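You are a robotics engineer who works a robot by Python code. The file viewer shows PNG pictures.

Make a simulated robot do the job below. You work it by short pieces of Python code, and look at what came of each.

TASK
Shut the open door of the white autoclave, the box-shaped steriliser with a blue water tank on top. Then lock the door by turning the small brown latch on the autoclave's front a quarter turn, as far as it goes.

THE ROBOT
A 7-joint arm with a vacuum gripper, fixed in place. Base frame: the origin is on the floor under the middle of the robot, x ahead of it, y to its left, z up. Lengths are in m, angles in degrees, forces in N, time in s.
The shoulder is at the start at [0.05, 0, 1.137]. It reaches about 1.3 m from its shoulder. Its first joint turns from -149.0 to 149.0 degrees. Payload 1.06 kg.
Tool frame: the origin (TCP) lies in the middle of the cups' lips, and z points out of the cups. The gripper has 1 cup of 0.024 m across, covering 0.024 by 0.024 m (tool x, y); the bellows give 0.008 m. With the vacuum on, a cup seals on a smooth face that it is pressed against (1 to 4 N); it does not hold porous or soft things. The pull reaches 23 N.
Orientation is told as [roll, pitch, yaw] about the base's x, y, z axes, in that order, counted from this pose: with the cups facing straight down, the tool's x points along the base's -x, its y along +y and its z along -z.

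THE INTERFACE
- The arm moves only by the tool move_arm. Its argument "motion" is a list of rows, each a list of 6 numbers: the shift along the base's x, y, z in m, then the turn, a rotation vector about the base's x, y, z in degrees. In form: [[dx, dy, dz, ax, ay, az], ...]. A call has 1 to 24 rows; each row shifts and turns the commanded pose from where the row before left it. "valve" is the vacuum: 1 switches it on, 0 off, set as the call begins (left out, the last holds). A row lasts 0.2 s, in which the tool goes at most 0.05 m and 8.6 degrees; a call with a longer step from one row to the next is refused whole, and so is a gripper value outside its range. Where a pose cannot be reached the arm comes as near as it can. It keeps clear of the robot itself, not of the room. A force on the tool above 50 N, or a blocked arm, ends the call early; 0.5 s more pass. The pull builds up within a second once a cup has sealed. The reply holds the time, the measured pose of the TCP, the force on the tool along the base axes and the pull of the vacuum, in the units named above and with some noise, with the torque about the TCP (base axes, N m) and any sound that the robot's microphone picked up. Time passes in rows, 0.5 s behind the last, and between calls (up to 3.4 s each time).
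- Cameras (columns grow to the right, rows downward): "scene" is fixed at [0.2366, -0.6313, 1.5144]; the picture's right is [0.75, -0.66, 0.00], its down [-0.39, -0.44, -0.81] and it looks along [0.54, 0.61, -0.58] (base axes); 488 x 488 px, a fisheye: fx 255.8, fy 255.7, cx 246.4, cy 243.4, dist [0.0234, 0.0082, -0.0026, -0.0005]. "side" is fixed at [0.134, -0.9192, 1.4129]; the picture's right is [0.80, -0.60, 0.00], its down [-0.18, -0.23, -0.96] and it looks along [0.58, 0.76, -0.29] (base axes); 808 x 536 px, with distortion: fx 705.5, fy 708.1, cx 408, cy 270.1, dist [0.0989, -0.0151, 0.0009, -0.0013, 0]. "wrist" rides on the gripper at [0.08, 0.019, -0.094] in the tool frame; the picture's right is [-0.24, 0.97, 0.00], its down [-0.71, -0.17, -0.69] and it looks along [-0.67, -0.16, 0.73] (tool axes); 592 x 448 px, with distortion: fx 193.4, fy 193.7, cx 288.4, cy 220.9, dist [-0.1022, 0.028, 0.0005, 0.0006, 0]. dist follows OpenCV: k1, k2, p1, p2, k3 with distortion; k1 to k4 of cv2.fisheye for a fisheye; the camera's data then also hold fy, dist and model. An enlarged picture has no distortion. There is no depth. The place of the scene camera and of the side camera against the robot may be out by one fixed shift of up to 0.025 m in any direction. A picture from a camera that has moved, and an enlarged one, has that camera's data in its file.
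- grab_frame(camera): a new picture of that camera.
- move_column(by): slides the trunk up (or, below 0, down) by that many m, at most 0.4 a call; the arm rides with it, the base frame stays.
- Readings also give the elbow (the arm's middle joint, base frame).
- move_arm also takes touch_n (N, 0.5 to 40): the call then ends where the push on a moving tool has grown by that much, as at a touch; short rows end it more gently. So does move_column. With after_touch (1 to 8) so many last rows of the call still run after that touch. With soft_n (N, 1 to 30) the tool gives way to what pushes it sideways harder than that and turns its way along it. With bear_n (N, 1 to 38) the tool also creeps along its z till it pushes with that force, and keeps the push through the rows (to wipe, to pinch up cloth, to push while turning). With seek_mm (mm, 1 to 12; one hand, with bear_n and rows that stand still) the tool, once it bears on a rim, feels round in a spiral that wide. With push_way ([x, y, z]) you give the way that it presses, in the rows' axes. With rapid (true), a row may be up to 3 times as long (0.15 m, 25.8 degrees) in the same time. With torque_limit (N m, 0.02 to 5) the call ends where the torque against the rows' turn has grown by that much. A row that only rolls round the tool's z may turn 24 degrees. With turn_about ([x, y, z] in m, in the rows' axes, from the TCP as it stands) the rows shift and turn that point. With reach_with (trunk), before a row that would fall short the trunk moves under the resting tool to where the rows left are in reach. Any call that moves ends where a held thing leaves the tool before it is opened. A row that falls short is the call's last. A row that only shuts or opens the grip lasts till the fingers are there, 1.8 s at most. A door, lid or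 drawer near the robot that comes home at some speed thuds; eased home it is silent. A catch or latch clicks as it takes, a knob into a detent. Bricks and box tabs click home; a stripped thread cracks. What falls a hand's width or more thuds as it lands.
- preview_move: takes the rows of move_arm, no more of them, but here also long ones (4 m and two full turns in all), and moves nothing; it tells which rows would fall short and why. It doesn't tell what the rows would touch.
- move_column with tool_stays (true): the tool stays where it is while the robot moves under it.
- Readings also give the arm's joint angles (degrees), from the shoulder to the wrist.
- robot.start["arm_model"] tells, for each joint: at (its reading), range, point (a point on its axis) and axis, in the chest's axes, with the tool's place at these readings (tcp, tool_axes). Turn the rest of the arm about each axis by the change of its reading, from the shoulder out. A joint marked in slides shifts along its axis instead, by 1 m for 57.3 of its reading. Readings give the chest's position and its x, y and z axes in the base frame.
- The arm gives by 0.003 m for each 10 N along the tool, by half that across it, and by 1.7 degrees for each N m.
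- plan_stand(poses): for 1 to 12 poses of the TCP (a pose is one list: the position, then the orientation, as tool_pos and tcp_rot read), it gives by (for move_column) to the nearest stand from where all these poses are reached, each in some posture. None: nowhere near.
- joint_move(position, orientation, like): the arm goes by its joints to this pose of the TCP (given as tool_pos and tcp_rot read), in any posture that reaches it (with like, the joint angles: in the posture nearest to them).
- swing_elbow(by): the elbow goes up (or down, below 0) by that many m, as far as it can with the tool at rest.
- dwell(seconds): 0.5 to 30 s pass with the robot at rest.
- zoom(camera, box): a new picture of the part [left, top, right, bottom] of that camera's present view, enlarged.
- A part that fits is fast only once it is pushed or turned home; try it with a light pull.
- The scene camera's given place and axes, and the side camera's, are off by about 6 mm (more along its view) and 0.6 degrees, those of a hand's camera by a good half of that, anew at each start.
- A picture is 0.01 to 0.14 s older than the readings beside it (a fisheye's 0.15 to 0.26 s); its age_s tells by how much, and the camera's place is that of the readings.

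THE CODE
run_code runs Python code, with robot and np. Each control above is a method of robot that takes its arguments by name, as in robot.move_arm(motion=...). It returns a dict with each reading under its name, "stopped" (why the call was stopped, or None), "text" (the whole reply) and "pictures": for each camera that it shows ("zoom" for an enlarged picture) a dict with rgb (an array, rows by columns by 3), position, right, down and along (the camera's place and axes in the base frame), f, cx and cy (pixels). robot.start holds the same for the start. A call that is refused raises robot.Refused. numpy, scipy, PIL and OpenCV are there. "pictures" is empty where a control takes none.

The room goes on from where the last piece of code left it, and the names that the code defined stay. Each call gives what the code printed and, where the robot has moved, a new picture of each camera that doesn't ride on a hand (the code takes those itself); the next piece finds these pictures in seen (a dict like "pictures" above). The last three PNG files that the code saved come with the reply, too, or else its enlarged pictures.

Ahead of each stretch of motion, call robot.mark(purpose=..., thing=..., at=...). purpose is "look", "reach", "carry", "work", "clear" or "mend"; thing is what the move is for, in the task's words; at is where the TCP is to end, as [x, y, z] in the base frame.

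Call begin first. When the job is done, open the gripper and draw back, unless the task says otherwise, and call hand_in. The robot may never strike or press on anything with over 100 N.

Request:
begin()

```text
The code runs in /workdir/runs/start0.
time: 0.0
tool_pos: [0.9381, 0.0505, 1.1741]
tcp_rot: [0.1, 0.0, 0.0]
wrist_force: [-0.3, -0.9, 0.6]
torque: [0.0, 0.02, -0.01]
pull: 0.1
joint angles: [-3.2, 104.5, 13.9, 11.2, 0.0, -104.5, 3.2]
elbow: [0.8435, 0.0448, 1.3431]
trunk travel left (down, up): [-0.632, 0.078]
chest position: [0.0003, 0.0002, 1.1376]
chest axes: [[1.0, 0.0, 0.0], [0.0, 1.0, -0.0001], [0.0, 0.0001, 1.0]]
at 0 s; pictures: scene, side
```

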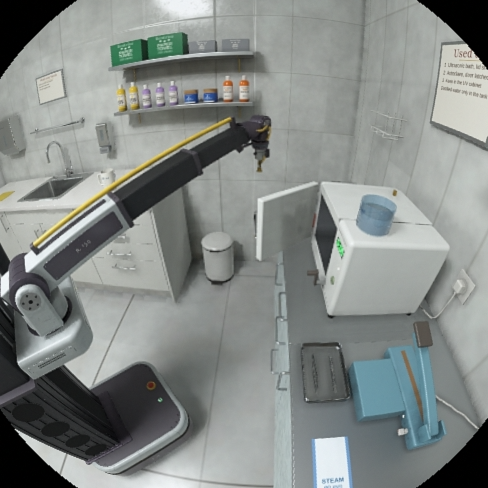

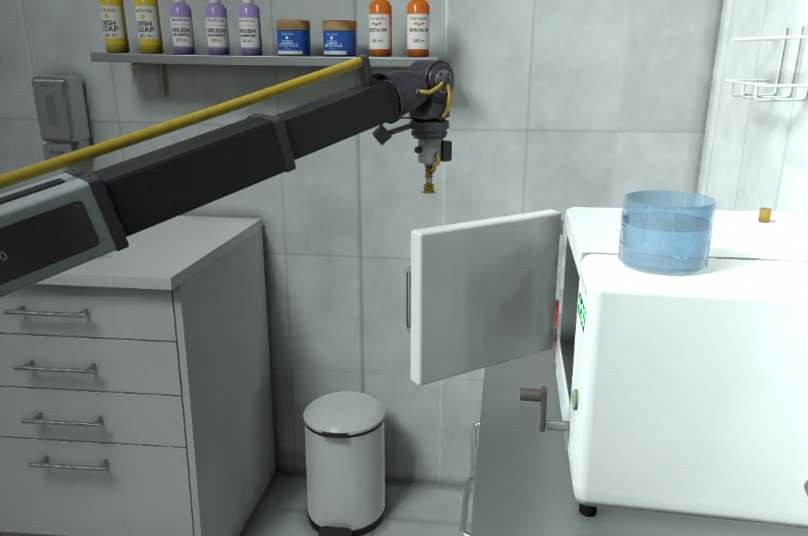

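```python
print(robot.start.keys())
print(robot.start['arm_model'])
for k,p in robot.start['pictures'].items():
    print(k,{a:b for a,b in p.items() if a!='rgb'})
from PIL import Image
z1=robot.zoom(camera='side',box=[480,340,640,470])
z2=robot.zoom(camera='scene',box=[240,160,400,320])
w=robot.grab_frame(camera='wrist')
print(w['text'])
for n,r in (('a',z1),('b',z2),('c',w)):
    for k,p in r['pictures'].items():
        print(k,p['rgb'].shape,{a:b for a,b in p.items() if a!='rgb'})
        Image.fromarray(p['rgb']).save(n+'.png')
```

```text
dict_keys(['stopped', 'text', 'time', 'tool_pos', 'tcp_rot', 'wrist_force', 'torque', 'pull', 'joint angles', 'elbow', 'trunk travel left (down, up)', 'chest position', 'chest axes', 'pictures', 'arm_model'])
{'at': [-3.19, 104.5, 13.9, 11.23, 0.0, -104.5, 3.19], 'range': [[-147.0, 147.0], [38.0, 138.0], [0.0, 18.0], [0.0, 18.0], [-164.0, 164.0], [-115.0, 115.0], [-172.0, 172.0]], 'point': [[0.05, -0.0001, -0.1299], [0.0499, -0.0001, 0.0001], [0.6325, 0.0324, 0.151], [0.8412, 0.0441, 0.2051], [0.8412, 0.0441, 0.2051], [0.9379, 0.0495, 0.2301], [0.9379, 0.0495, 0.1651]], 'axis': [[0.0, 0.0001, -1.0], [0.0557, -0.9984, -0.0001], [0.9666, 0.0539, 0.2505], [0.9666, 0.0539, 0.2505], [0.9666, 0.0539, 0.2505], [0.0557, -0.9984, -0.0001], [0.0, 0.0001, -1.0]], 'slides': [False, False, True, True, False, False, False], 'tcp': [0.9379, 0.0495, 0.0371], 'tool_axes': [[-1.0, 0.0, 0.0], [0.0, 1.0, 0.0001], [0.0, 0.0001, -1.0]]}
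scene {'position': array([ 0.2366, -0.6313,  1.5144]), 'right': array([ 0.7482, -0.6635,  0.    ]), 'down': array([-0.3879, -0.4375, -0.8112]), 'along': array([ 0.5382,  0.607 , -0.5847]), 'f': 255.8, 'cx': 246.4, 'cy': 243.4, 'fy': 255.7, 'dist': array([ 0.0234,  0.0082, -0.0026, -0.0005]), 'model': 'fisheye', 'age_s': 0.225}
wrist {'position': array([0.8584, 0.0706, 1.2673]), 'right': array([0.2357, 0.9719, 0.0018]), 'down': array([ 0.7079, -0.1729,  0.6848]), 'along': array([ 0.6659, -0.1601, -0.7288]), 'f': 193.4, 'cx': 288.4, 'cy': 220.9, 'fy': 193.7, 'dist': array([-0.1022,  0.028 ,  0.0005,  0.0006,  0.    ]), 'model': 'radial', 'age_s': 0.124}
side {'position': array([ 0.134 , -0.9192,  1.4129]), 'right': array([ 0.7987, -0.6017,  0.    ]), 'down': array([-0.176 , -0.2336, -0.9563]), 'along': array([ 0.5754,  0.7638, -0.2925]), 'f': 705.5, 'cx': 408.0, 'cy': 270.1, 'fy': 708.1, 'dist': array([ 0.0989, -0.0151,  0.0009, -0.0013,  0.    ]), 'model': 'radial', 'age_s': 0.124}
taken
zoom (539, 808, 3) {'position': array([ 0.134 , -0.9192,  1.4129]), 'right': array([ 0.7987, -0.6017,  0.    ]), 'down': array([-0.176 , -0.2336, -0.9563]), 'along': array([ 0.5754,  0.7638, -0.2925]), 'f': 2957.0, 'cx': -227.2, 'cy': -288.6, 'age_s': 0.124}
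zoom (488, 488, 3) {'position': array([ 0.2366, -0.6313,  1.5144]), 'right': array([ 0.7482, -0.6635,  0.    ]), 'down': array([-0.3879, -0.4375, -0.8112]), 'along': array([ 0.5382,  0.607 , -0.5847]), 'f': 667.4, 'cx': 17.7, 'cy': 254.9, 'age_s': 0.225}
wrist (448, 592, 3) {'position': array([0.8584, 0.0706, 1.2673]), 'right': array([0.2357, 0.9719, 0.0018]), 'down': array([ 0.7079, -0.1729,  0.6848]), 'along': array([ 0.6659, -0.1601, -0.7288]), 'f': 193.4, 'cx': 288.4, 'cy': 220.9, 'fy': 193.7, 'dist': array([-0.1022,  0.028 ,  0.0005,  0.0006,  0.    ]), 'model': 'radial', 'age_s': 0.124}
at 0 s; pictures: a.png, b.png, c.png
```

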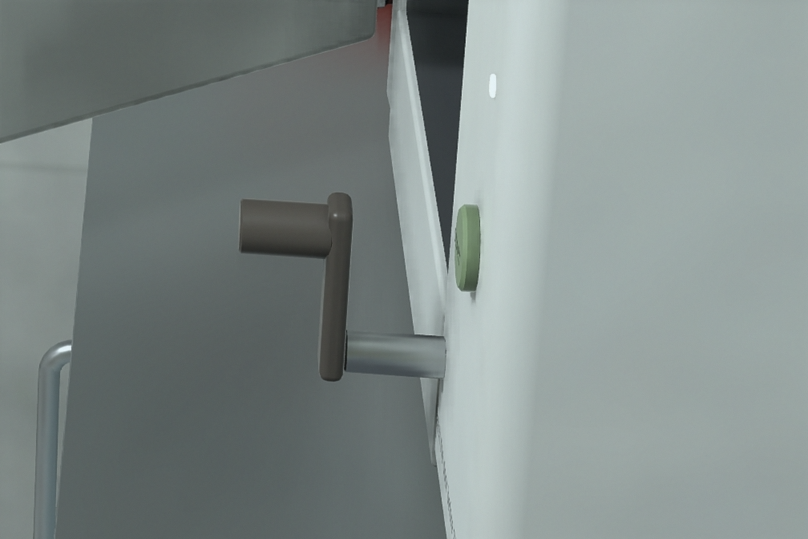

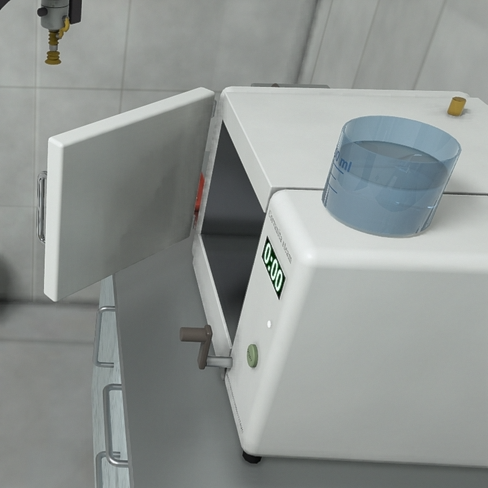

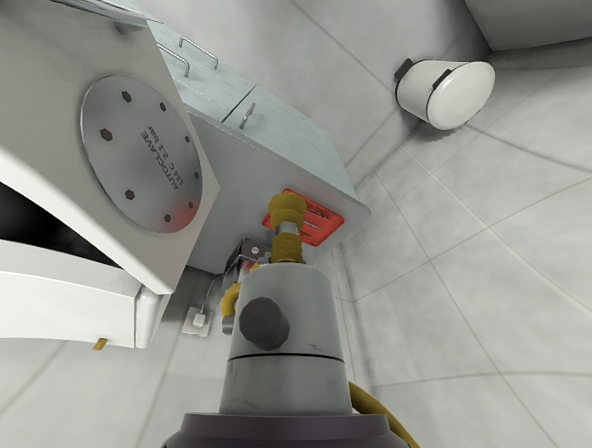

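```python
import cv2
def ray(p,u,v):
    f=p['f']; fy=p.get('fy',f)
    K=np.array([[f,0,p['cx']],[0,fy,p['cy']],[0,0,1.]])
    pt=np.array([[[u,v]]],float)
    if 'dist' in p:
        if p['model']=='fisheye': x,y=cv2.fisheye.undistortPoints(pt,K,np.array(p['dist'],float))[0,0]
        else: x,y=cv2.undistortPointsIter(pt,K,np.array(p['dist'],float),None,None,(3,100,1e-9))[0,0]
    else: x,y=(u-p['cx'])/f,(v-p['cy'])/fy
    d=p['right']*x+p['down']*y+p['along']
    return np.array(p['position']),d/np.linalg.norm(d)
def proj(p,X):
    X=np.atleast_2d(X)-p['position']
    c=np.stack([X@p['right'],X@p['down'],X@p['along']],1)
    f=p['f']; fy=p.get('fy',f)
    K=np.array([[f,0,p['cx']],[0,fy,p['cy']],[0,0,1.]])
    if 'dist' in p:
        if p['model']=='fisheye': return cv2.fisheye.projectPoints(c[None],np.zeros(3),np.zeros(3),K,np.array(p['dist'],float))[0][0]
        return cv2.projectPoints(c,np.zeros(3),np.zeros(3),K,np.array(p['dist'],float))[0][:,0]
    return np.stack([c[:,0]/c[:,2]*f+p['cx'],c[:,1]/c[:,2]*fy+p['cy']],1)
def tri(*rs):
    A=np.zeros((3,3));b=np.zeros(3)
    for o,d in rs:
        M=np.eye(3)-np.outer(d,d);A+=M;b+=M@o
    X=np.linalg.solve(A,b)
    return X,[round(float(np.linalg.norm(np.cross(X-o,d))),4) for o,d in rs]
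def Z(cam,box,name=None,s=1):
    p=robot.zoom(camera=cam,box=box)['pictures']['zoom']
    if name:
        im=Image.fromarray(p['rgb']); 
        if s!=1: im=im.resize((im.width*s,im.height*s),Image.LANCZOS)
        im.save(name+'.png')
    return p
np.set_printoptions(precision=4,suppress=True)
sideL=z1['pictures']['zoom']; sceneA=z2['pictures']['zoom']; w0=w['pictures']['wrist']
sideD=Z('side',[380,150,680,400],'a')
sceneL=Z('scene',[290,250,350,310],'b',2)
sceneD=Z('scene',[235,155,345,265],'c',2)
```

```text
at 0 s; pictures: a.png, b.png, c.png
```

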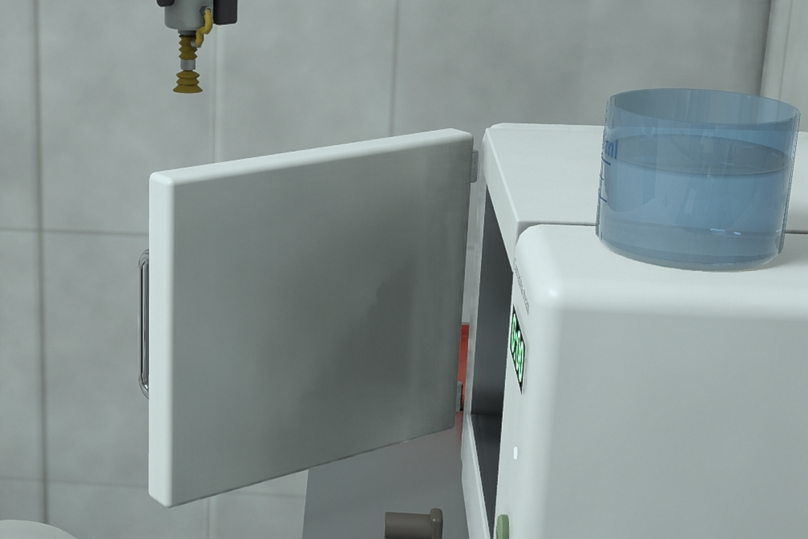

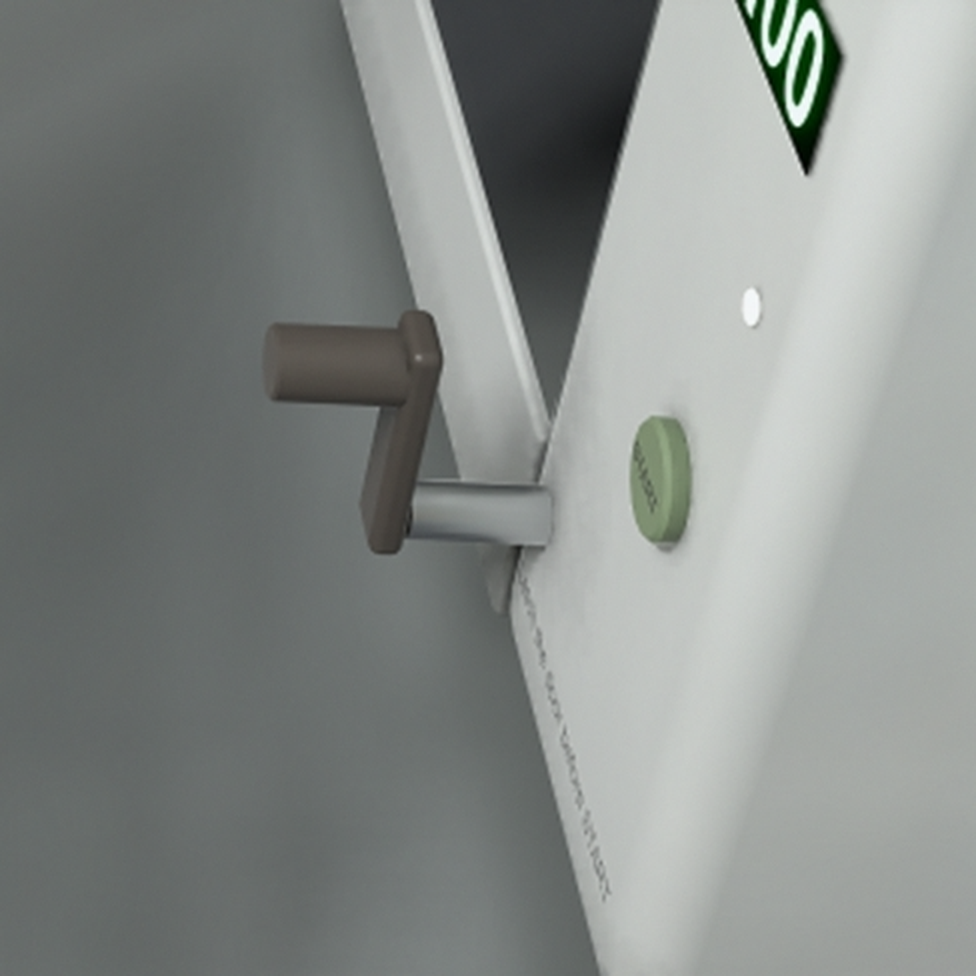

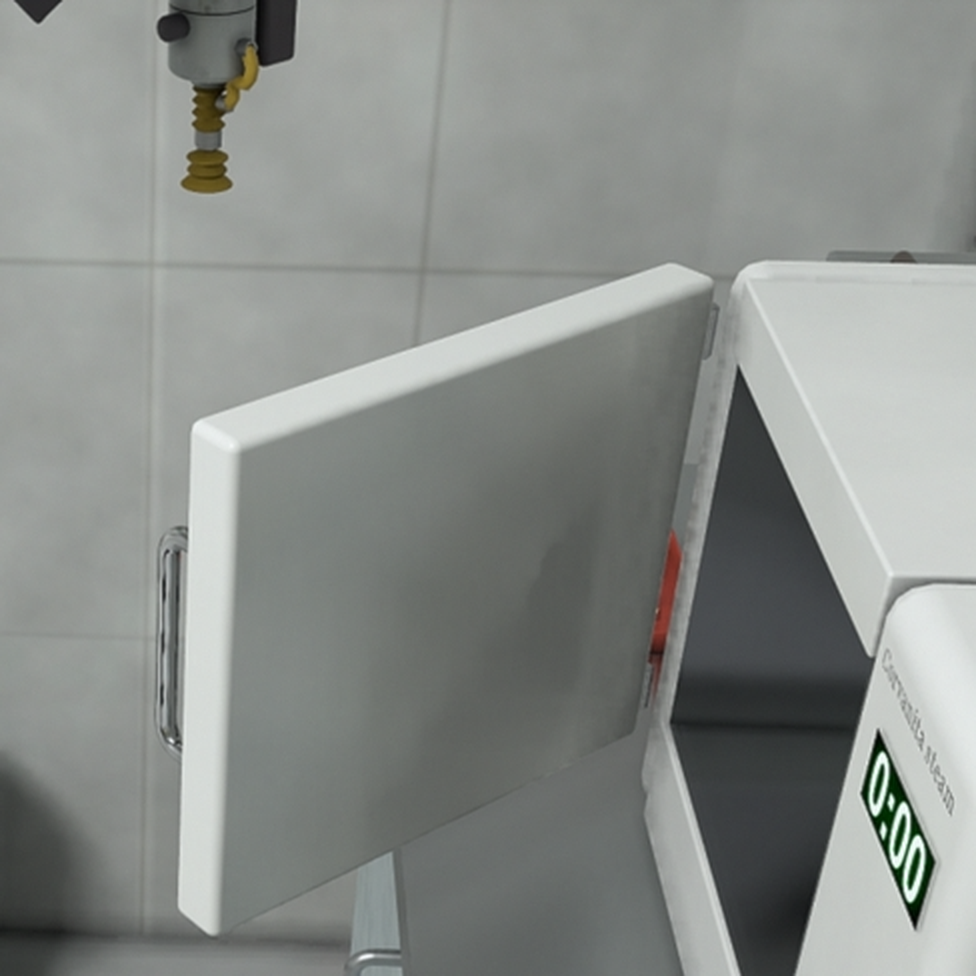

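```python
def R2(p,u,v): return ray(p,(u+.5)/2-.5,(v+.5)/2-.5)
tcp=np.array(robot.start['tool_pos'])
print('tcp proj',proj(sideD,tcp),proj(sceneD,tcp)*2+.5)
print('cup',tri(ray(sideD,188,91),R2(sceneD,206,185)))
print('door top free inner',tri(ray(sideD,173,180),R2(sceneD,240,447)))
print('door top free outer',tri(ray(sideD,150,173),R2(sceneD,194,422)))
print('door bot free inner',tri(ray(sideD,171,507),R2(sceneD,219,937)))
print('door bot free outer',tri(ray(sideD,149,494),R2(sceneD,179,908)))
print('door top hinge outer',tri(ray(sideD,451,127),R2(sceneD,672,262)))
print('door top hinge inner',tri(ray(sideD,473,134),R2(sceneD,714,280)))
print('door bot hinge inner',tri(ray(sideD,455,428),R2(sceneD,633,735)))
print('knob end',tri(ray(sideL,241,226),R2(sceneL,273,362)))
print('shaft base',tri(ray(sideL,444,357),R2(sceneL,547,515)))
print('shaft top',tri(ray(sideL,346,352),R2(sceneL,410,510)))
print('button',tri(ray(sideL,462,248),R2(sceneL,651,480)))
print('led',tri(ray(sideL,492.5,86),R2(sceneL,751,306)))
wa=Z('wrist',[0,0,260,200],'a')
wb=Z('wrist',[0,170,260,370],'b')
Image.fromarray(robot.start['pictures']['scene']['rgb']).resize((1220,1220),Image.LANCZOS).save('c.png')
```

```text
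tcp proj [[213.4476  90.9803]] [[249.7896 168.0574]]
cup (array([0.8992, 0.0382, 1.1794]), [0.0018, 0.0018])
door top free inner (array([ 0.7441, -0.1408,  1.1647]), [0.0013, 0.0013])
door top free outer (array([ 0.7461, -0.1135,  1.164 ]), [0.0009, 0.0009])
door bot free inner (array([ 0.7489, -0.1356,  0.9223]), [0.0006, 0.0006])
door bot free outer (array([ 0.7495, -0.109 ,  0.9222]), [0.0004, 0.0004])
door top hinge outer (array([ 1.0189, -0.1363,  1.1635]), [0.0024, 0.0024])
door top hinge inner (array([ 1.0188, -0.1587,  1.1619]), [0.0024, 0.0024])
door bot hinge inner (array([ 1.0202, -0.1585,  0.9201]), [0.0021, 0.0021])
knob end (array([ 0.7729, -0.3205,  0.9751]), [0.001, 0.001])
shaft base (array([ 0.8198, -0.3679,  0.9331]), [0.0011, 0.0011])
shaft top (array([ 0.7975, -0.3465,  0.9332]), [0.0007, 0.0007])
button (array([ 0.7748, -0.4074,  1.0022]), [0.0014, 0.0014])
led (array([ 0.7674, -0.4198,  1.0611]), [0.0014, 0.0014])
at 0 s; pictures: a.png, b.png, c.png
```

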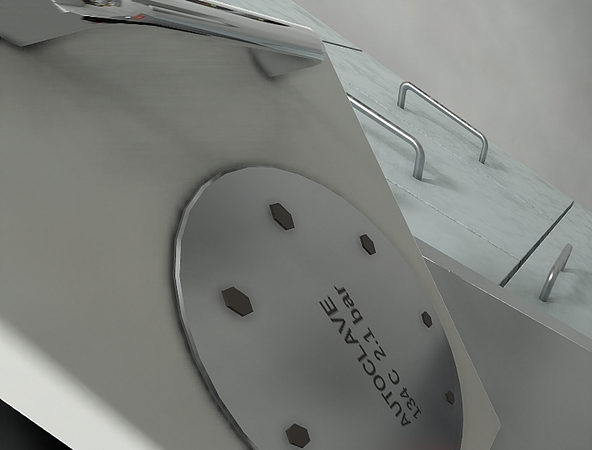

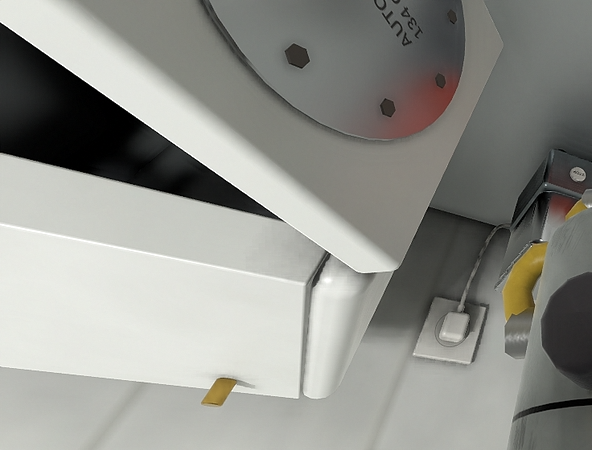

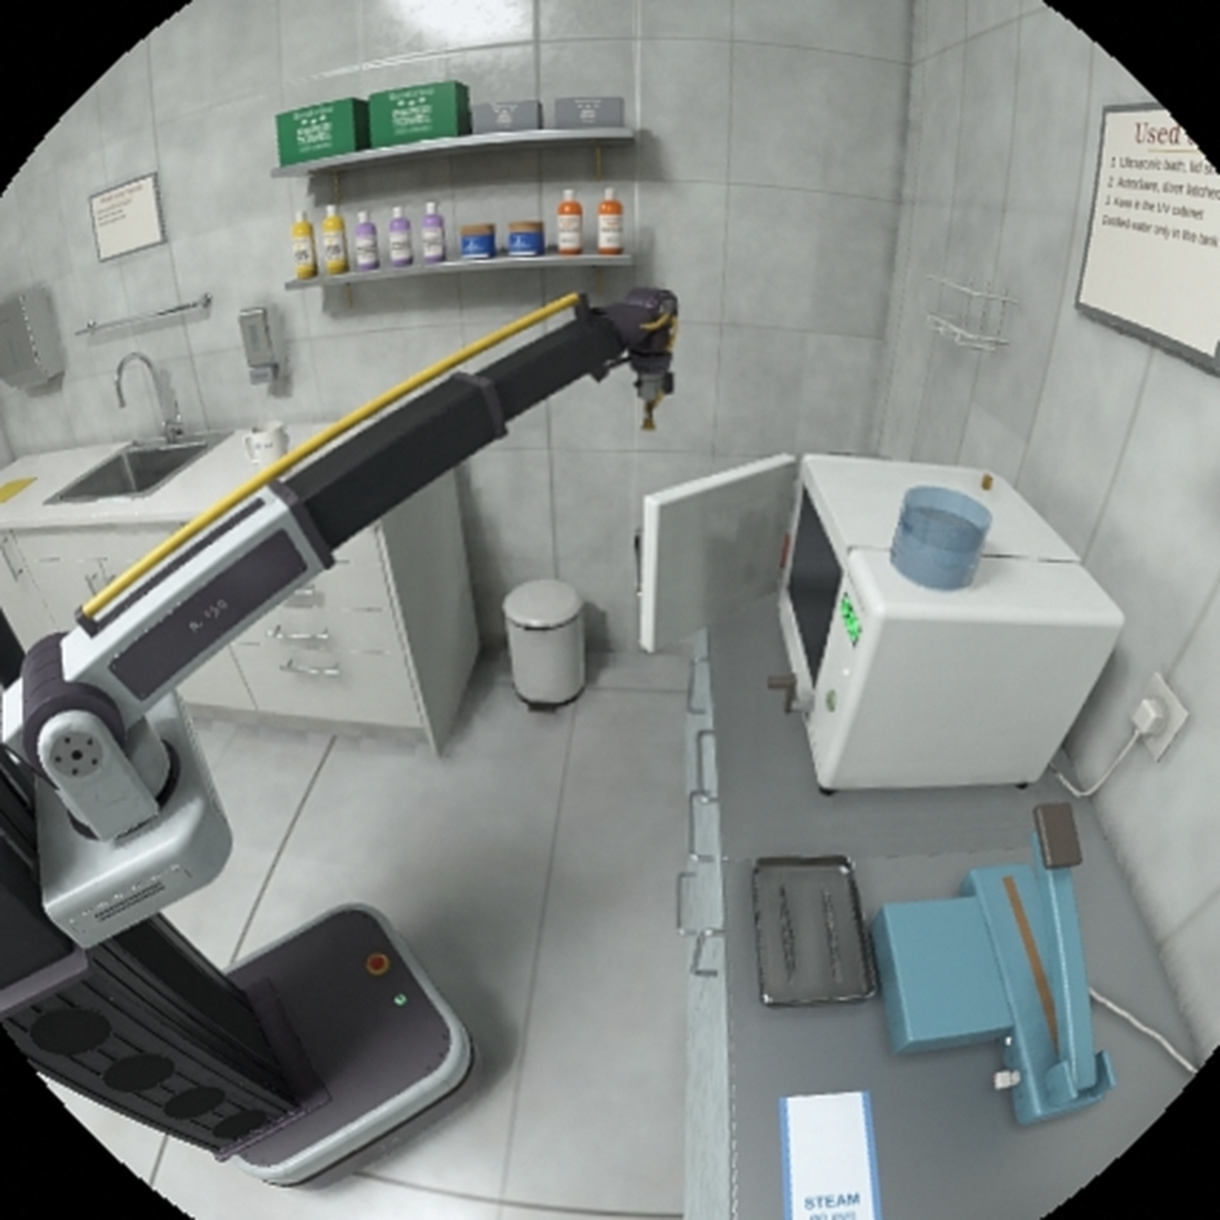

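```python
sideV=Z('side',[690,180,808,260],'a')
sceneV=Z('scene',[360,165,420,225],'b',2)
sceneH=Z('scene',[195,220,315,340],'c',2)
```

```text
at 0 s; pictures: a.png, b.png, c.png
```

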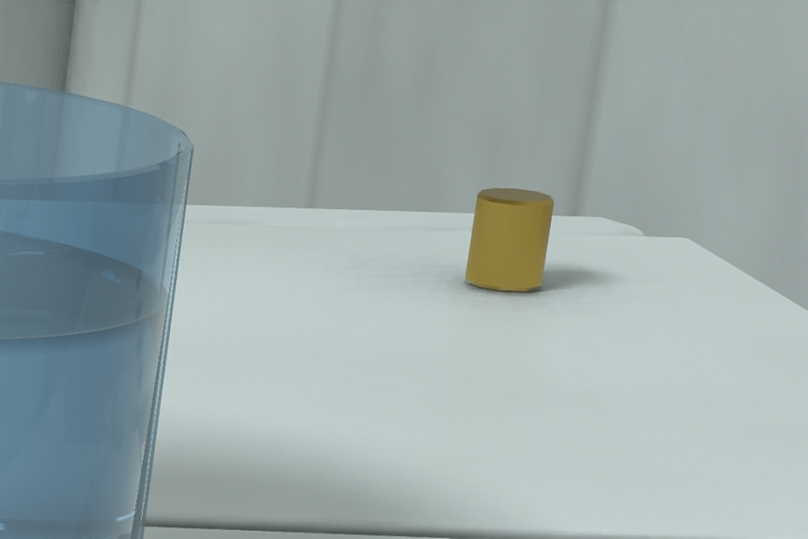

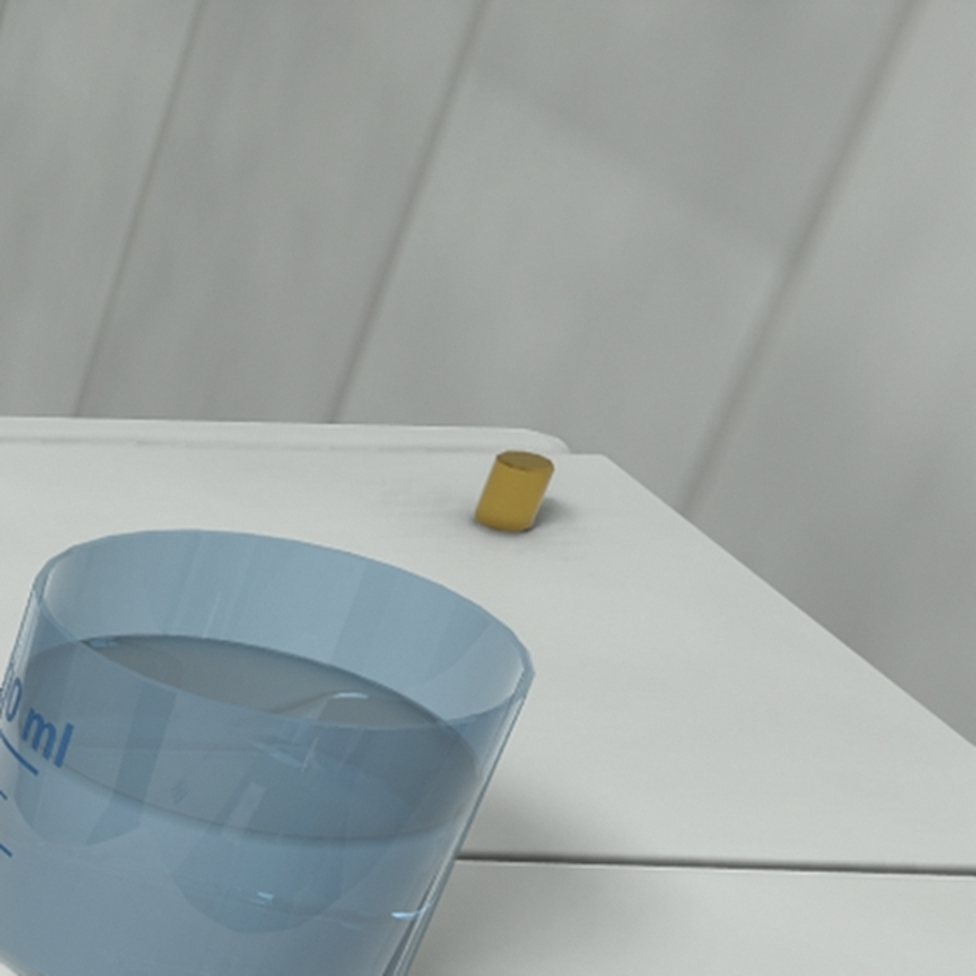

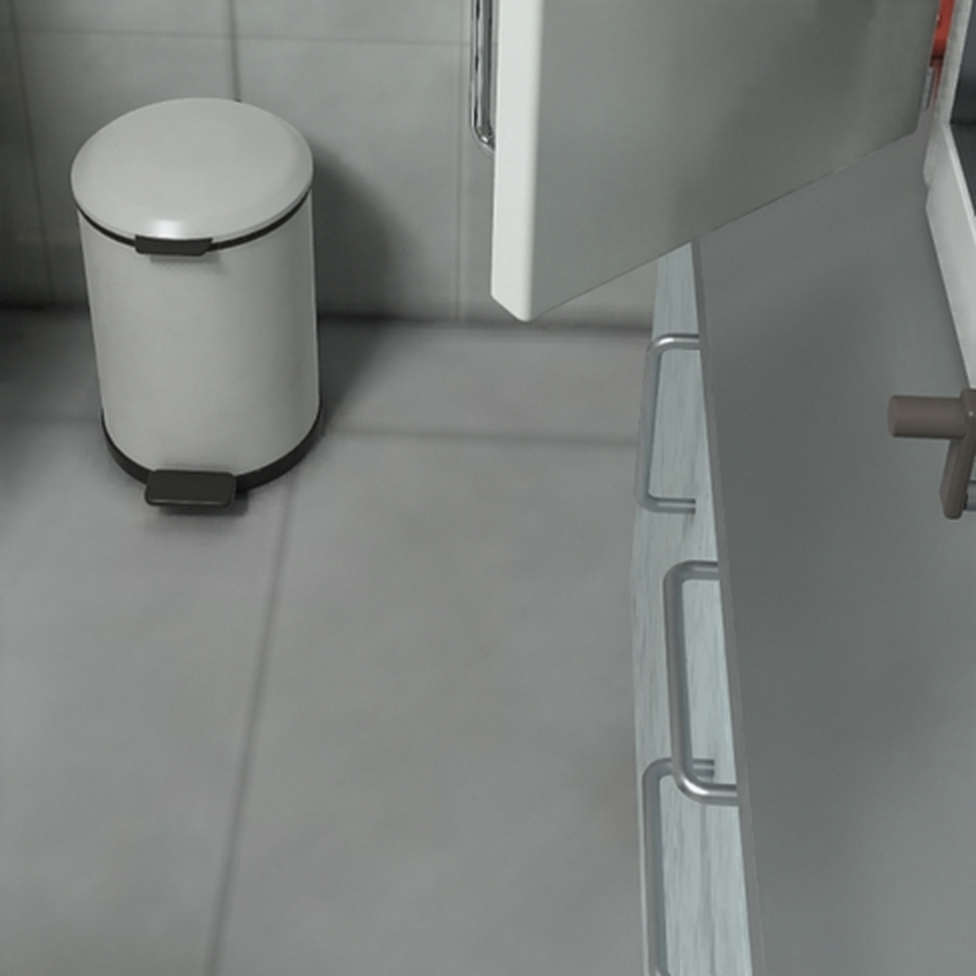

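```python
sideB=Z('side',[290,380,520,536],'a')
wB=Z('wrist',[370,30,520,145],'b',2)
sideG=Z('side',[340,50,520,200],'c')
```

```text
at 0 s; pictures: a.png, b.png, c.png
```

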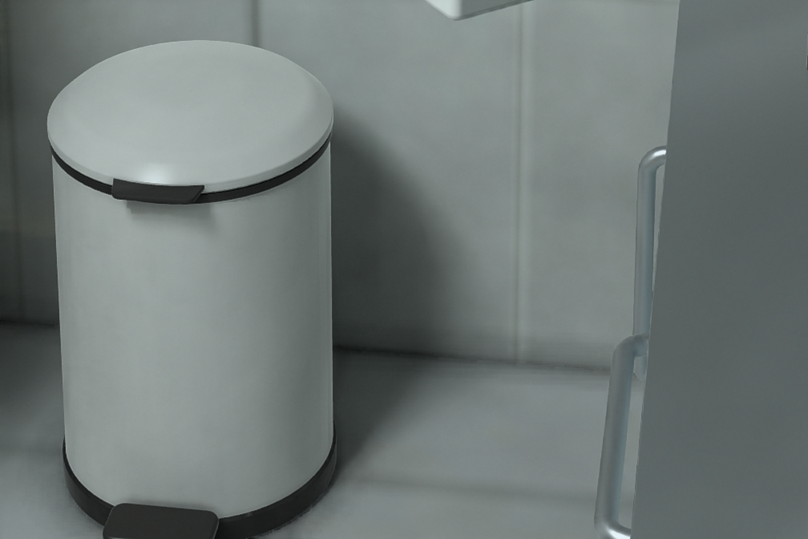

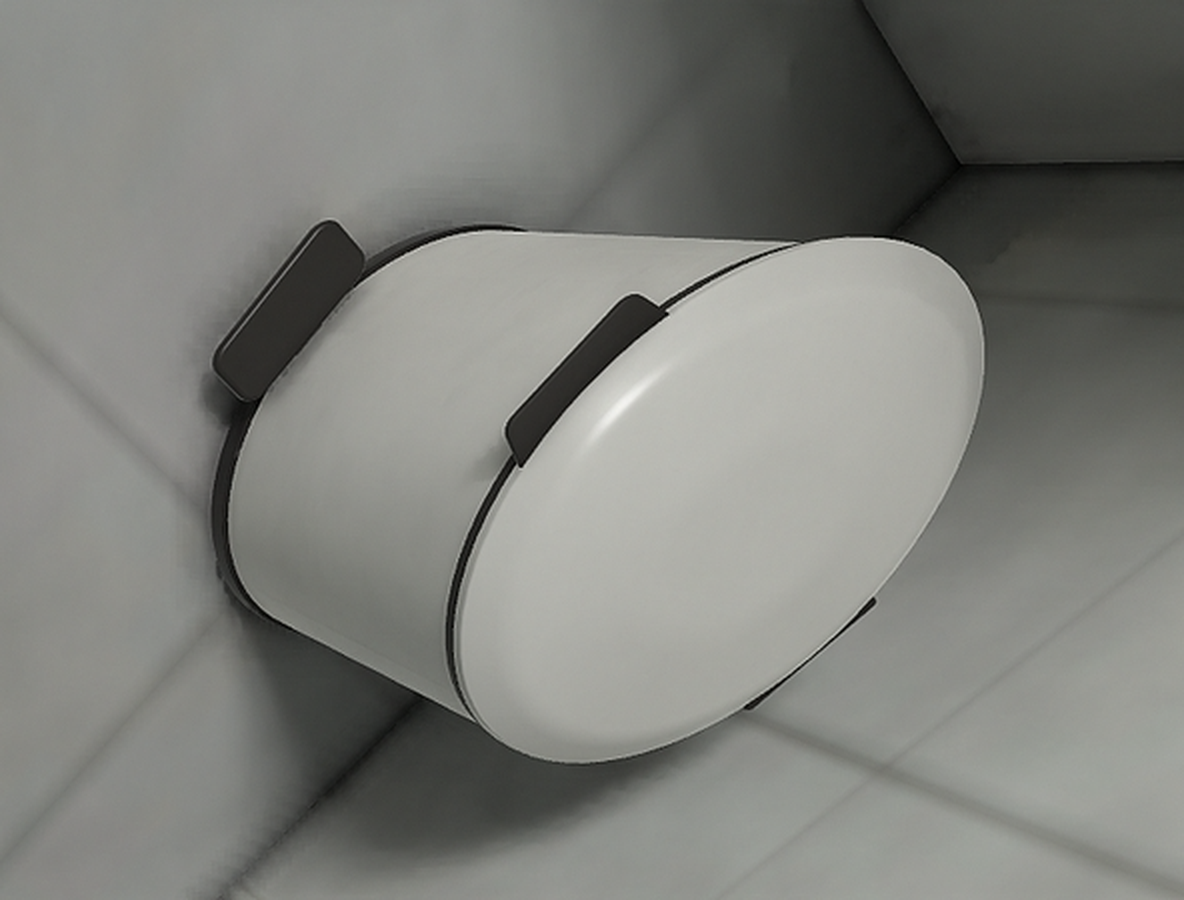

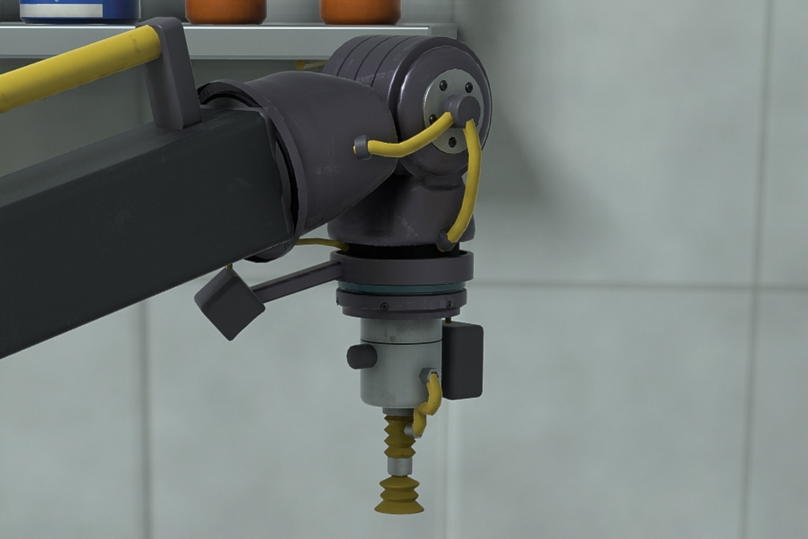

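```python
from scipy.optimize import least_squares
from scipy.spatial.transform import Rotation as Rot
obs={ # name: list of (cam, ray, sigma_rad)
'cup0':[('side',ray(sideG,399.5,510),.0005),('scene',R2(sceneD,206,185),.001)],
'dtfi':[('side',ray(sideD,173,180),.0015),('scene',R2(sceneD,240,447),.0015)],
'dtfo':[('side',ray(sideD,150,173),.0015),('scene',R2(sceneD,194,422),.0015)],
'dbfi':[('side',ray(sideD,171,507),.0015),('scene',R2(sceneD,219,937),.0015)],
'dbfo':[('side',ray(sideD,149,494),.0015),('scene',R2(sceneD,179,908),.0015)],
'dtho':[('side',ray(sideD,451,127),.0015),('scene',R2(sceneD,672,262),.0015),('wrist',ray(wb,398,269),.006)],
'dthi':[('side',ray(sideD,473,134),.0015),('scene',R2(sceneD,714,280),.0015),('wrist',ray(wb,360,274),.006)],
'dbhi':[('side',ray(sideD,455,428),.0015),('scene',R2(sceneD,633,735),.0015)],
'knob':[('side',ray(sideL,241,226),.0007),('scene',R2(sceneL,273,362),.001)],
'shb':[('side',ray(sideL,444,357),.001),('scene',R2(sceneL,547,515),.0015)],
'sht':[('side',ray(sideL,346,352),.001),('scene',R2(sceneL,405,510),.002)],
'btn':[('side',ray(sideL,462,248),.0007),('scene',R2(sceneL,651,480),.001)],
'led':[('side',ray(sideL,492.5,86),.0004),('scene',R2(sceneL,751,306),.0005)],
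'valve':[('side',ray(sideV,515,196),.0004),('scene',R2(sceneV,525,461),.0005),('wrist',ray(wb,211,404),.003)],
'tabL':[('side',ray(sideB,113,178),.0007),('scene',R2(sceneH,136,236),.001),('wrist',R2(wB,668,314),.002)],
'tabR':[('side',ray(sideB,205,185),.0007),('scene',R2(sceneH,212,238),.001),('wrist',R2(wB,521,467),.002)],
'pedal':[('side',ray(sideB,161,523),.002),('scene',R2(sceneH,190,486),.0015),('wrist',R2(wB,291,311),.003)],
'topFL':[('side',ray(sideD,488,129),.002),('scene',R2(sceneD,748,279),.002),('wrist',ray(wb,306,283),.003)],
'topFR':[('side',ray(sideD,519,222),.001),('scene',R2(sceneD,893,575),.001)],
'topBL':[('side',ray(sideV,688,238),.0007),('scene',R2(sceneV,603,455),.001),('wrist',ray(wb,299,398),.003)],
}
known={'cup0':np.array(robot.start['tool_pos'])}
vert=[('dtfi','dbfi'),('dtfo','dbfo'),('dthi','dbhi')]
level=[('dtfi','dthi'),('dtfo','dtho'),('dbfi','dbhi'),('topFL','topFR'),('topFL','topBL'),('shb','sht')]
R0=np.diag([-1.,1,-1])
def toolR(rot): return Rot.from_euler('xyz',rot,degrees=True).as_matrix()@R0
wristR={'wrist':toolR(robot.start['tcp_rot'])}
def corr(cam,r,x):
    o,d=r
    if cam=='side': return o+x[0:3]+x[3:6],Rot.from_rotvec(x[6:9]).apply(d)
    if cam=='scene': return o+x[0:3]+x[9:12],Rot.from_rotvec(x[12:15]).apply(d)
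    Rw=wristR[cam]
    return o+Rw@x[15:18],Rot.from_rotvec(Rw@x[18:21]).apply(d)
def BA(verbose=True):
    names=list(obs)
    X0=np.concatenate([np.zeros(21)]+[known[n] if n in known else tri(*[o[1] for o in obs[n]])[0] for n in names])
    def res(x,det=False):
        P={n:x[21+3*i:24+3*i] for i,n in enumerate(names)}
        r=[x[0:3]/.013,x[3:6]/.005,x[6:9]/.007,x[9:12]/.005,x[12:15]/.007,x[15:18]/.0025,x[18:21]/.004]
        D={}
        for n in names:
            for cam,ry,s in obs[n]:
                o,d=corr(cam,ry,x); v=P[n]-o; e=np.cross(v/np.linalg.norm(v),d)/s; r.append(e); D.setdefault(n,[]).append(round(float(np.linalg.norm(e)),1))
            if n in known: r.append((P[n]-known[n])/.001)
        for a,b in vert: r.append((P[a]-P[b])[:2]/.003)
        for a,b in level: r.append((P[a]-P[b])[2:]/.0015)
        return (P,D) if det else np.concatenate(r)
    s=least_squares(res,X0,loss='soft_l1',f_scale=2,x_scale=.01)
    P,D=res(s.x,True)
    C=np.sqrt(np.diag(np.linalg.inv(s.jac.T@s.jac)))
    if verbose:
        print(s.x[:21].reshape(-1,3),s.cost)
        for i,n in enumerate(names): print(n,P[n],C[21+3*i:24+3*i],D[n])
    return s.x[:21],P
cx_,P=BA()
```

```text
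[[ 0.0127 -0.0118  0.0033]
 [ 0.0015  0.0015 -0.0018]
 [-0.0005  0.002  -0.0031]
 [ 0.0002 -0.0033  0.0023]
 [ 0.0048  0.0007 -0.0015]
 [-0.0015 -0.0008 -0.0022]
 [ 0.0029 -0.0023  0.0002]] 4.718984755226542
cup0 [0.9378 0.0507 1.1738] [0.001 0.001 0.001] [0.3, 0.3]
dtfi [ 0.7762 -0.1349  1.1584] [0.0036 0.0041 0.002 ] [0.4, 0.4]
dtfo [ 0.777  -0.1082  1.1586] [0.004  0.0045 0.0021] [0.2, 0.3]
dbfi [ 0.7763 -0.1341  0.9128] [0.0034 0.0041 0.0042] [0.3, 0.0]
dbfo [ 0.7764 -0.1076  0.9137] [0.0041 0.0048 0.0048] [0.1, 0.1]
dtho [ 1.0545 -0.1344  1.1586] [0.0032 0.0029 0.0018] [0.4, 0.1, 0.5]
dthi [ 1.0519 -0.1594  1.1584] [0.0032 0.003  0.0018] [0.0, 0.2, 0.4]
dbhi [ 1.0513 -0.1597  0.9125] [0.0038 0.0035 0.0041] [0.3, 0.4]
knob [ 0.7953 -0.3273  0.9711] [0.004  0.0051 0.004 ] [0.1, 0.1]
shb [ 0.8423 -0.3756  0.9287] [0.0044 0.0055 0.0045] [0.1, 0.1]
sht [ 0.8196 -0.3535  0.9286] [0.0045 0.0055 0.0046] [0.1, 0.2]
btn [ 0.7952 -0.4167  0.9999] [0.004  0.0057 0.0038] [0.2, 0.2]
led [ 0.7875 -0.4295  1.0595] [0.0037 0.0057 0.0031] [0.0, 0.0]
valve [ 1.1945 -0.4187  1.1882] [0.0047 0.0052 0.0021] [0.0, 0.0, 0.1]
tabL [1.0591 0.6864 0.3614] [0.0064 0.0126 0.0133] [0.4, 0.6, 0.1]
tabR [1.1136 0.6324 0.3609] [0.0069 0.0118 0.0132] [0.3, 0.2, 0.2]
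pedal [1.0636 0.6387 0.0518] [0.0078 0.0137 0.0193] [0.1, 0.1, 0.2]
topFL [ 1.0412 -0.1823  1.1672] [0.003  0.0031 0.0019] [0.2, 0.5, 0.3]
topFR [ 0.8587 -0.3637  1.1668] [0.0038 0.0051 0.0022] [0.4, 0.2]
topBL [ 1.2771 -0.4193  1.1675] [0.0057 0.0053 0.0022] [0.1, 0.1, 0.2]
at 0 s; pictures: none, as the robot has not moved
```

```python
def u(a): a=np.radians(a); return np.array([np.cos(a),np.sin(a),0])
H=tri(corr('side',ray(sideD,474,166),cx_),corr('scene',R2(sceneD,709,332),cx_));print('hinge',H)
H=np.array([1.053,-0.162,0]); a0=174.6; a1=224.8
def hit(r,p0,n): o,d=r; return o+d*((p0-o)@n)/(d@n)
def dc(X,a=a0): return np.array([(X-H)@u(a),(X-H)@u(a-90),X[2]])
for n in ['dtfo','dtfi','dtho','dthi','dbfo']: print(n,dc(P[n]))
for n in ['knob','shb','sht','btn','topFR','topFL']: print(n,'closed frame',dc(P[n],a1))
for nm,p,uv in [('bolt',wa,(237,301)),('bolt',wa,(282,216)),('bolt',wa,(367,244)),('bolt',wa,(426,319)),('bolt',wa,(450,397)),('bolt',wa,(298,435)),('bolt',wb,(388,107)),('bolt',wb,(440,80)),('rim',wa,(172,270)),('rim',wa,(240,167)),('rim',wa,(330,195)),('foot low',wa,(272,70)),('foot up',wa,(20,35)),('corner',wa,(501,426)),('edge',wa,(330,55)),('top edge',wa,(0,325))]:
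    print(nm,dc(hit(corr('wrist',ray(p,*uv),cx_),P['dtfo'],u(a0-90))))
for nm,a,b in [('handle top',(144,256),(170,540)),('handle bot',(144,392),(168,738))]:
    X,e=tri(corr('side',ray(sideD,*a),cx_),corr('scene',R2(sceneD,*b),cx_));print(nm,dc(X),e)
X,e=tri(corr('side',ray(sideD,144,392),cx_),corr('scene',R2(sceneD,168,738),cx_),corr('wrist',ray(wa,322,45),cx_));print(dc(X),e)
s0=robot.start['pictures']
print('foot',tri(corr('side',ray(s0['side'],587,515),cx_),corr('scene',ray(s0['scene'],330.5,317.5),cx_)))
# gripper profile
sc=np.linalg.norm((tcp-sideG['position'])@sideG['along'])/sideG['f'];print('m/px',sc)
```

```text
hinge (array([ 1.0554, -0.1594,  1.1324]), [0.0001, 0.0001])
dtfo [0.2798 0.0276 1.1586]
dtfi [0.2781 0.001  1.1584]
dtho [0.0011 0.0276 1.1586]
dthi [0.0013 0.0025 1.1584]
dbfo [0.2804 0.0281 0.9137]
knob closed frame [0.2993 0.0643 0.9711]
shb closed frame [ 0.3    -0.0031  0.9287]
sht closed frame [0.3005 0.0286 0.9286]
btn closed frame [0.3624 0.0009 0.9999]
topFR closed frame [ 0.28   -0.0062  1.1668]
topFL closed frame [ 0.0227 -0.0061  1.1672]
bolt [0.183  0.0276 1.0859]
bolt [0.2062 0.0276 1.0296]
bolt [0.1829 0.0276 0.9735]
bolt [0.1268 0.0276 0.9502]
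bolt [0.0701 0.0276 0.9727]
bolt [0.127  0.0276 1.1087]
bolt [0.0703 0.0276 1.0851]
bolt [0.0471 0.0276 1.0292]
rim [0.1992 0.0276 1.1011]
rim [0.2259 0.0276 1.0358]
rim [0.2097 0.0276 0.9834]
foot low [0.2607 0.0276 0.9746]
foot up [0.2605 0.0276 1.0869]
corner [-0.0004  0.0276  0.9118]
edge [0.2713 0.0276 0.9106]
top edge [0.199  0.0276 1.1569]
handle top [0.2663 0.058  1.0883] [0.0001, 0.0001]
handle bot [0.2587 0.0682 0.9771] [0.0014, 0.0014]
[0.2631 0.0622 0.9811] [0.0016, 0.0018, 0.0005]
foot (array([ 0.7871, -0.4543,  0.861 ]), [0.0003, 0.0003])
m/px 0.0004952678258840006
at 0 s; pictures: none, as the robot has not moved
```

```python
def W(r,t,z,a): return H+r*u(a)+t*u(a-90)+np.array([0,0,z])
def Rdoor(a):
    x=u(a); z=-u(a-90); return np.stack([x,np.cross(z,x),z],1)
def rows_from(p0,Rs,poses):
    out=[]
    for p,R in poses:
        out.append([float(v) for v in np.r_[p-p0,np.degrees(Rot.from_matrix(R@Rs.T).as_rotvec())]]); p0,Rs=p,R
    return out
def bez(pts,s):
    pts=[np.array(p,float) for p in pts]
    while len(pts)>1: pts=[a+(b-a)*s for a,b in zip(pts,pts[1:])]
    return pts[0]
def ease(s): s=min(max(s,0),1); return s*s*(3-2*s)
def slerp(A,B,s): return Rot.from_rotvec(Rot.from_matrix(B@A.T).as_rotvec()*s).as_matrix()@A
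p0=np.array(robot.start['tool_pos']);Rs=toolR(robot.start['tcp_rot'])
rp,zp=0.222,0.950
pe=W(rp,0.0276+0.025,zp,a0)
N=20
poses=[(bez([p0,W(rp-0.01,0.15,zp+0.01,a0),pe],ease(i/N)),slerp(Rs,Rdoor(a0),ease(i/17))) for i in range(1,N+1)]
rows1=rows_from(p0,Rs,poses)
for (p,R),r in zip(poses,rows1): print(dc(p),dc(p+R@np.array([.08,.019,-.094])),round(np.linalg.norm(r[:3]),3),round(np.linalg.norm(r[3:]),1))
print(robot.preview_move(motion=rows1)['text'])
arc=[(W(rp,0.0276,zp,a),Rdoor(a)) for a in np.linspace(a0,a1,4)]
print(robot.preview_move(motion=rows_from(p0,Rs,poses+arc))['text'])
```

```text
[0.1355 0.2    1.171 ] [0.217  0.2128 1.2648] 0.003 0.9
[0.1387 0.1979 1.1623] [0.2203 0.2149 1.2552] 0.01 2.6
[0.1436 0.1944 1.1488] [0.2254 0.2181 1.2401] 0.015 4.0
[0.1498 0.1897 1.1318] [0.2319 0.2219 1.2202] 0.019 5.2
[0.157  0.1837 1.1122] [0.2394 0.2257 1.1961] 0.022 6.2
[0.1648 0.1766 1.0911] [0.2473 0.2289 1.1689] 0.024 7.0
[0.1728 0.1684 1.0697] [0.2554 0.2308 1.1394] 0.024 7.5
[0.1806 0.1592 1.0487] [0.2633 0.231  1.1087] 0.024 7.8
[0.1882 0.1491 1.0289] [0.2707 0.2291 1.0779] 0.023 8.0
[0.1951 0.1383 1.011 ] [0.2774 0.2247 1.0481] 0.022 7.8
[0.2013 0.127  0.9954] [0.2832 0.2179 1.0204] 0.02 7.5
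[0.2066 0.1154 0.9823] [0.2881 0.2091 0.9956] 0.018 7.0
[0.211  0.1038 0.9718] [0.2921 0.1987 0.9745] 0.016 6.2
[0.2145 0.0925 0.9638] [0.2952 0.1876 0.9576] 0.014 5.2
[0.2172 0.0819 0.9581] [0.2975 0.1766 0.945 ] 0.012 4.0
[0.2192 0.0724 0.9543] [0.2993 0.1666 0.9368] 0.01 2.6
[0.2205 0.0643 0.952 ] [0.3005 0.1583 0.933 ] 0.009 0.9
[0.2214 0.058  0.9507] [0.3014 0.152  0.9317] 0.006 0.0
[0.2219 0.054  0.9502] [0.3019 0.148  0.9312] 0.004 0.0
[0.222  0.0526 0.95  ] [0.302  0.1466 0.931 ] 0.001 0.0
every row is in reach
every row is in reach
at 0 s; pictures: scene, side
```

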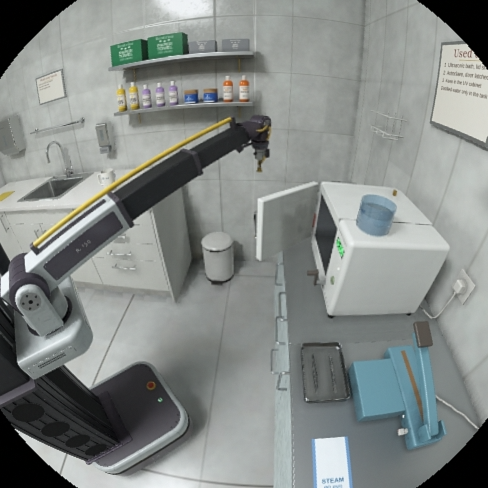

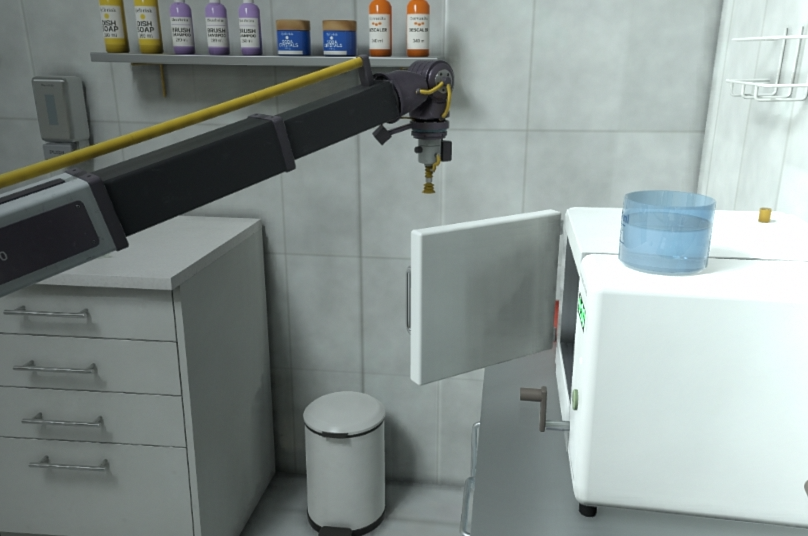

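```python
robot.mark(purpose='reach',thing='autoclave door',at=[float(v) for v in pe])
r=robot.move_arm(motion=rows1,valve=0)
print(r['text']); print(r['pictures'].keys())
r1=r
w1=robot.grab_frame(camera='wrist')['pictures']['wrist']
Image.fromarray(w1['rgb']).resize((1184,896),Image.LANCZOS).save('a.png')
```

```text
time: 4.3
tool_pos: [0.8371, -0.0887, 0.9507]
tcp_rot: [-90.0, 0.0, -5.4]
wrist_force: [0.6, 0.9, 0.2]
torque: [-0.02, 0.0, 0.0]
pull: 0.1
joint angles: [-7.2, 77.0, 11.3, 8.9, -87.1, -102.3, 13.3]
elbow: [0.7604, 0.0879, 0.9736]
joints allow a turn about the tool's z of: [150.0, -180.0]
trunk travel left (down, up): [-0.632, 0.078]
chest position: [0.0003, 0.0001, 1.1376]
chest axes: [[1.0, 0.0, -0.0001], [0.0, 1.0, 0.0], [0.0001, 0.0, 1.0]]
dict_keys([])
at 4 s; pictures: scene, side, a.png
```

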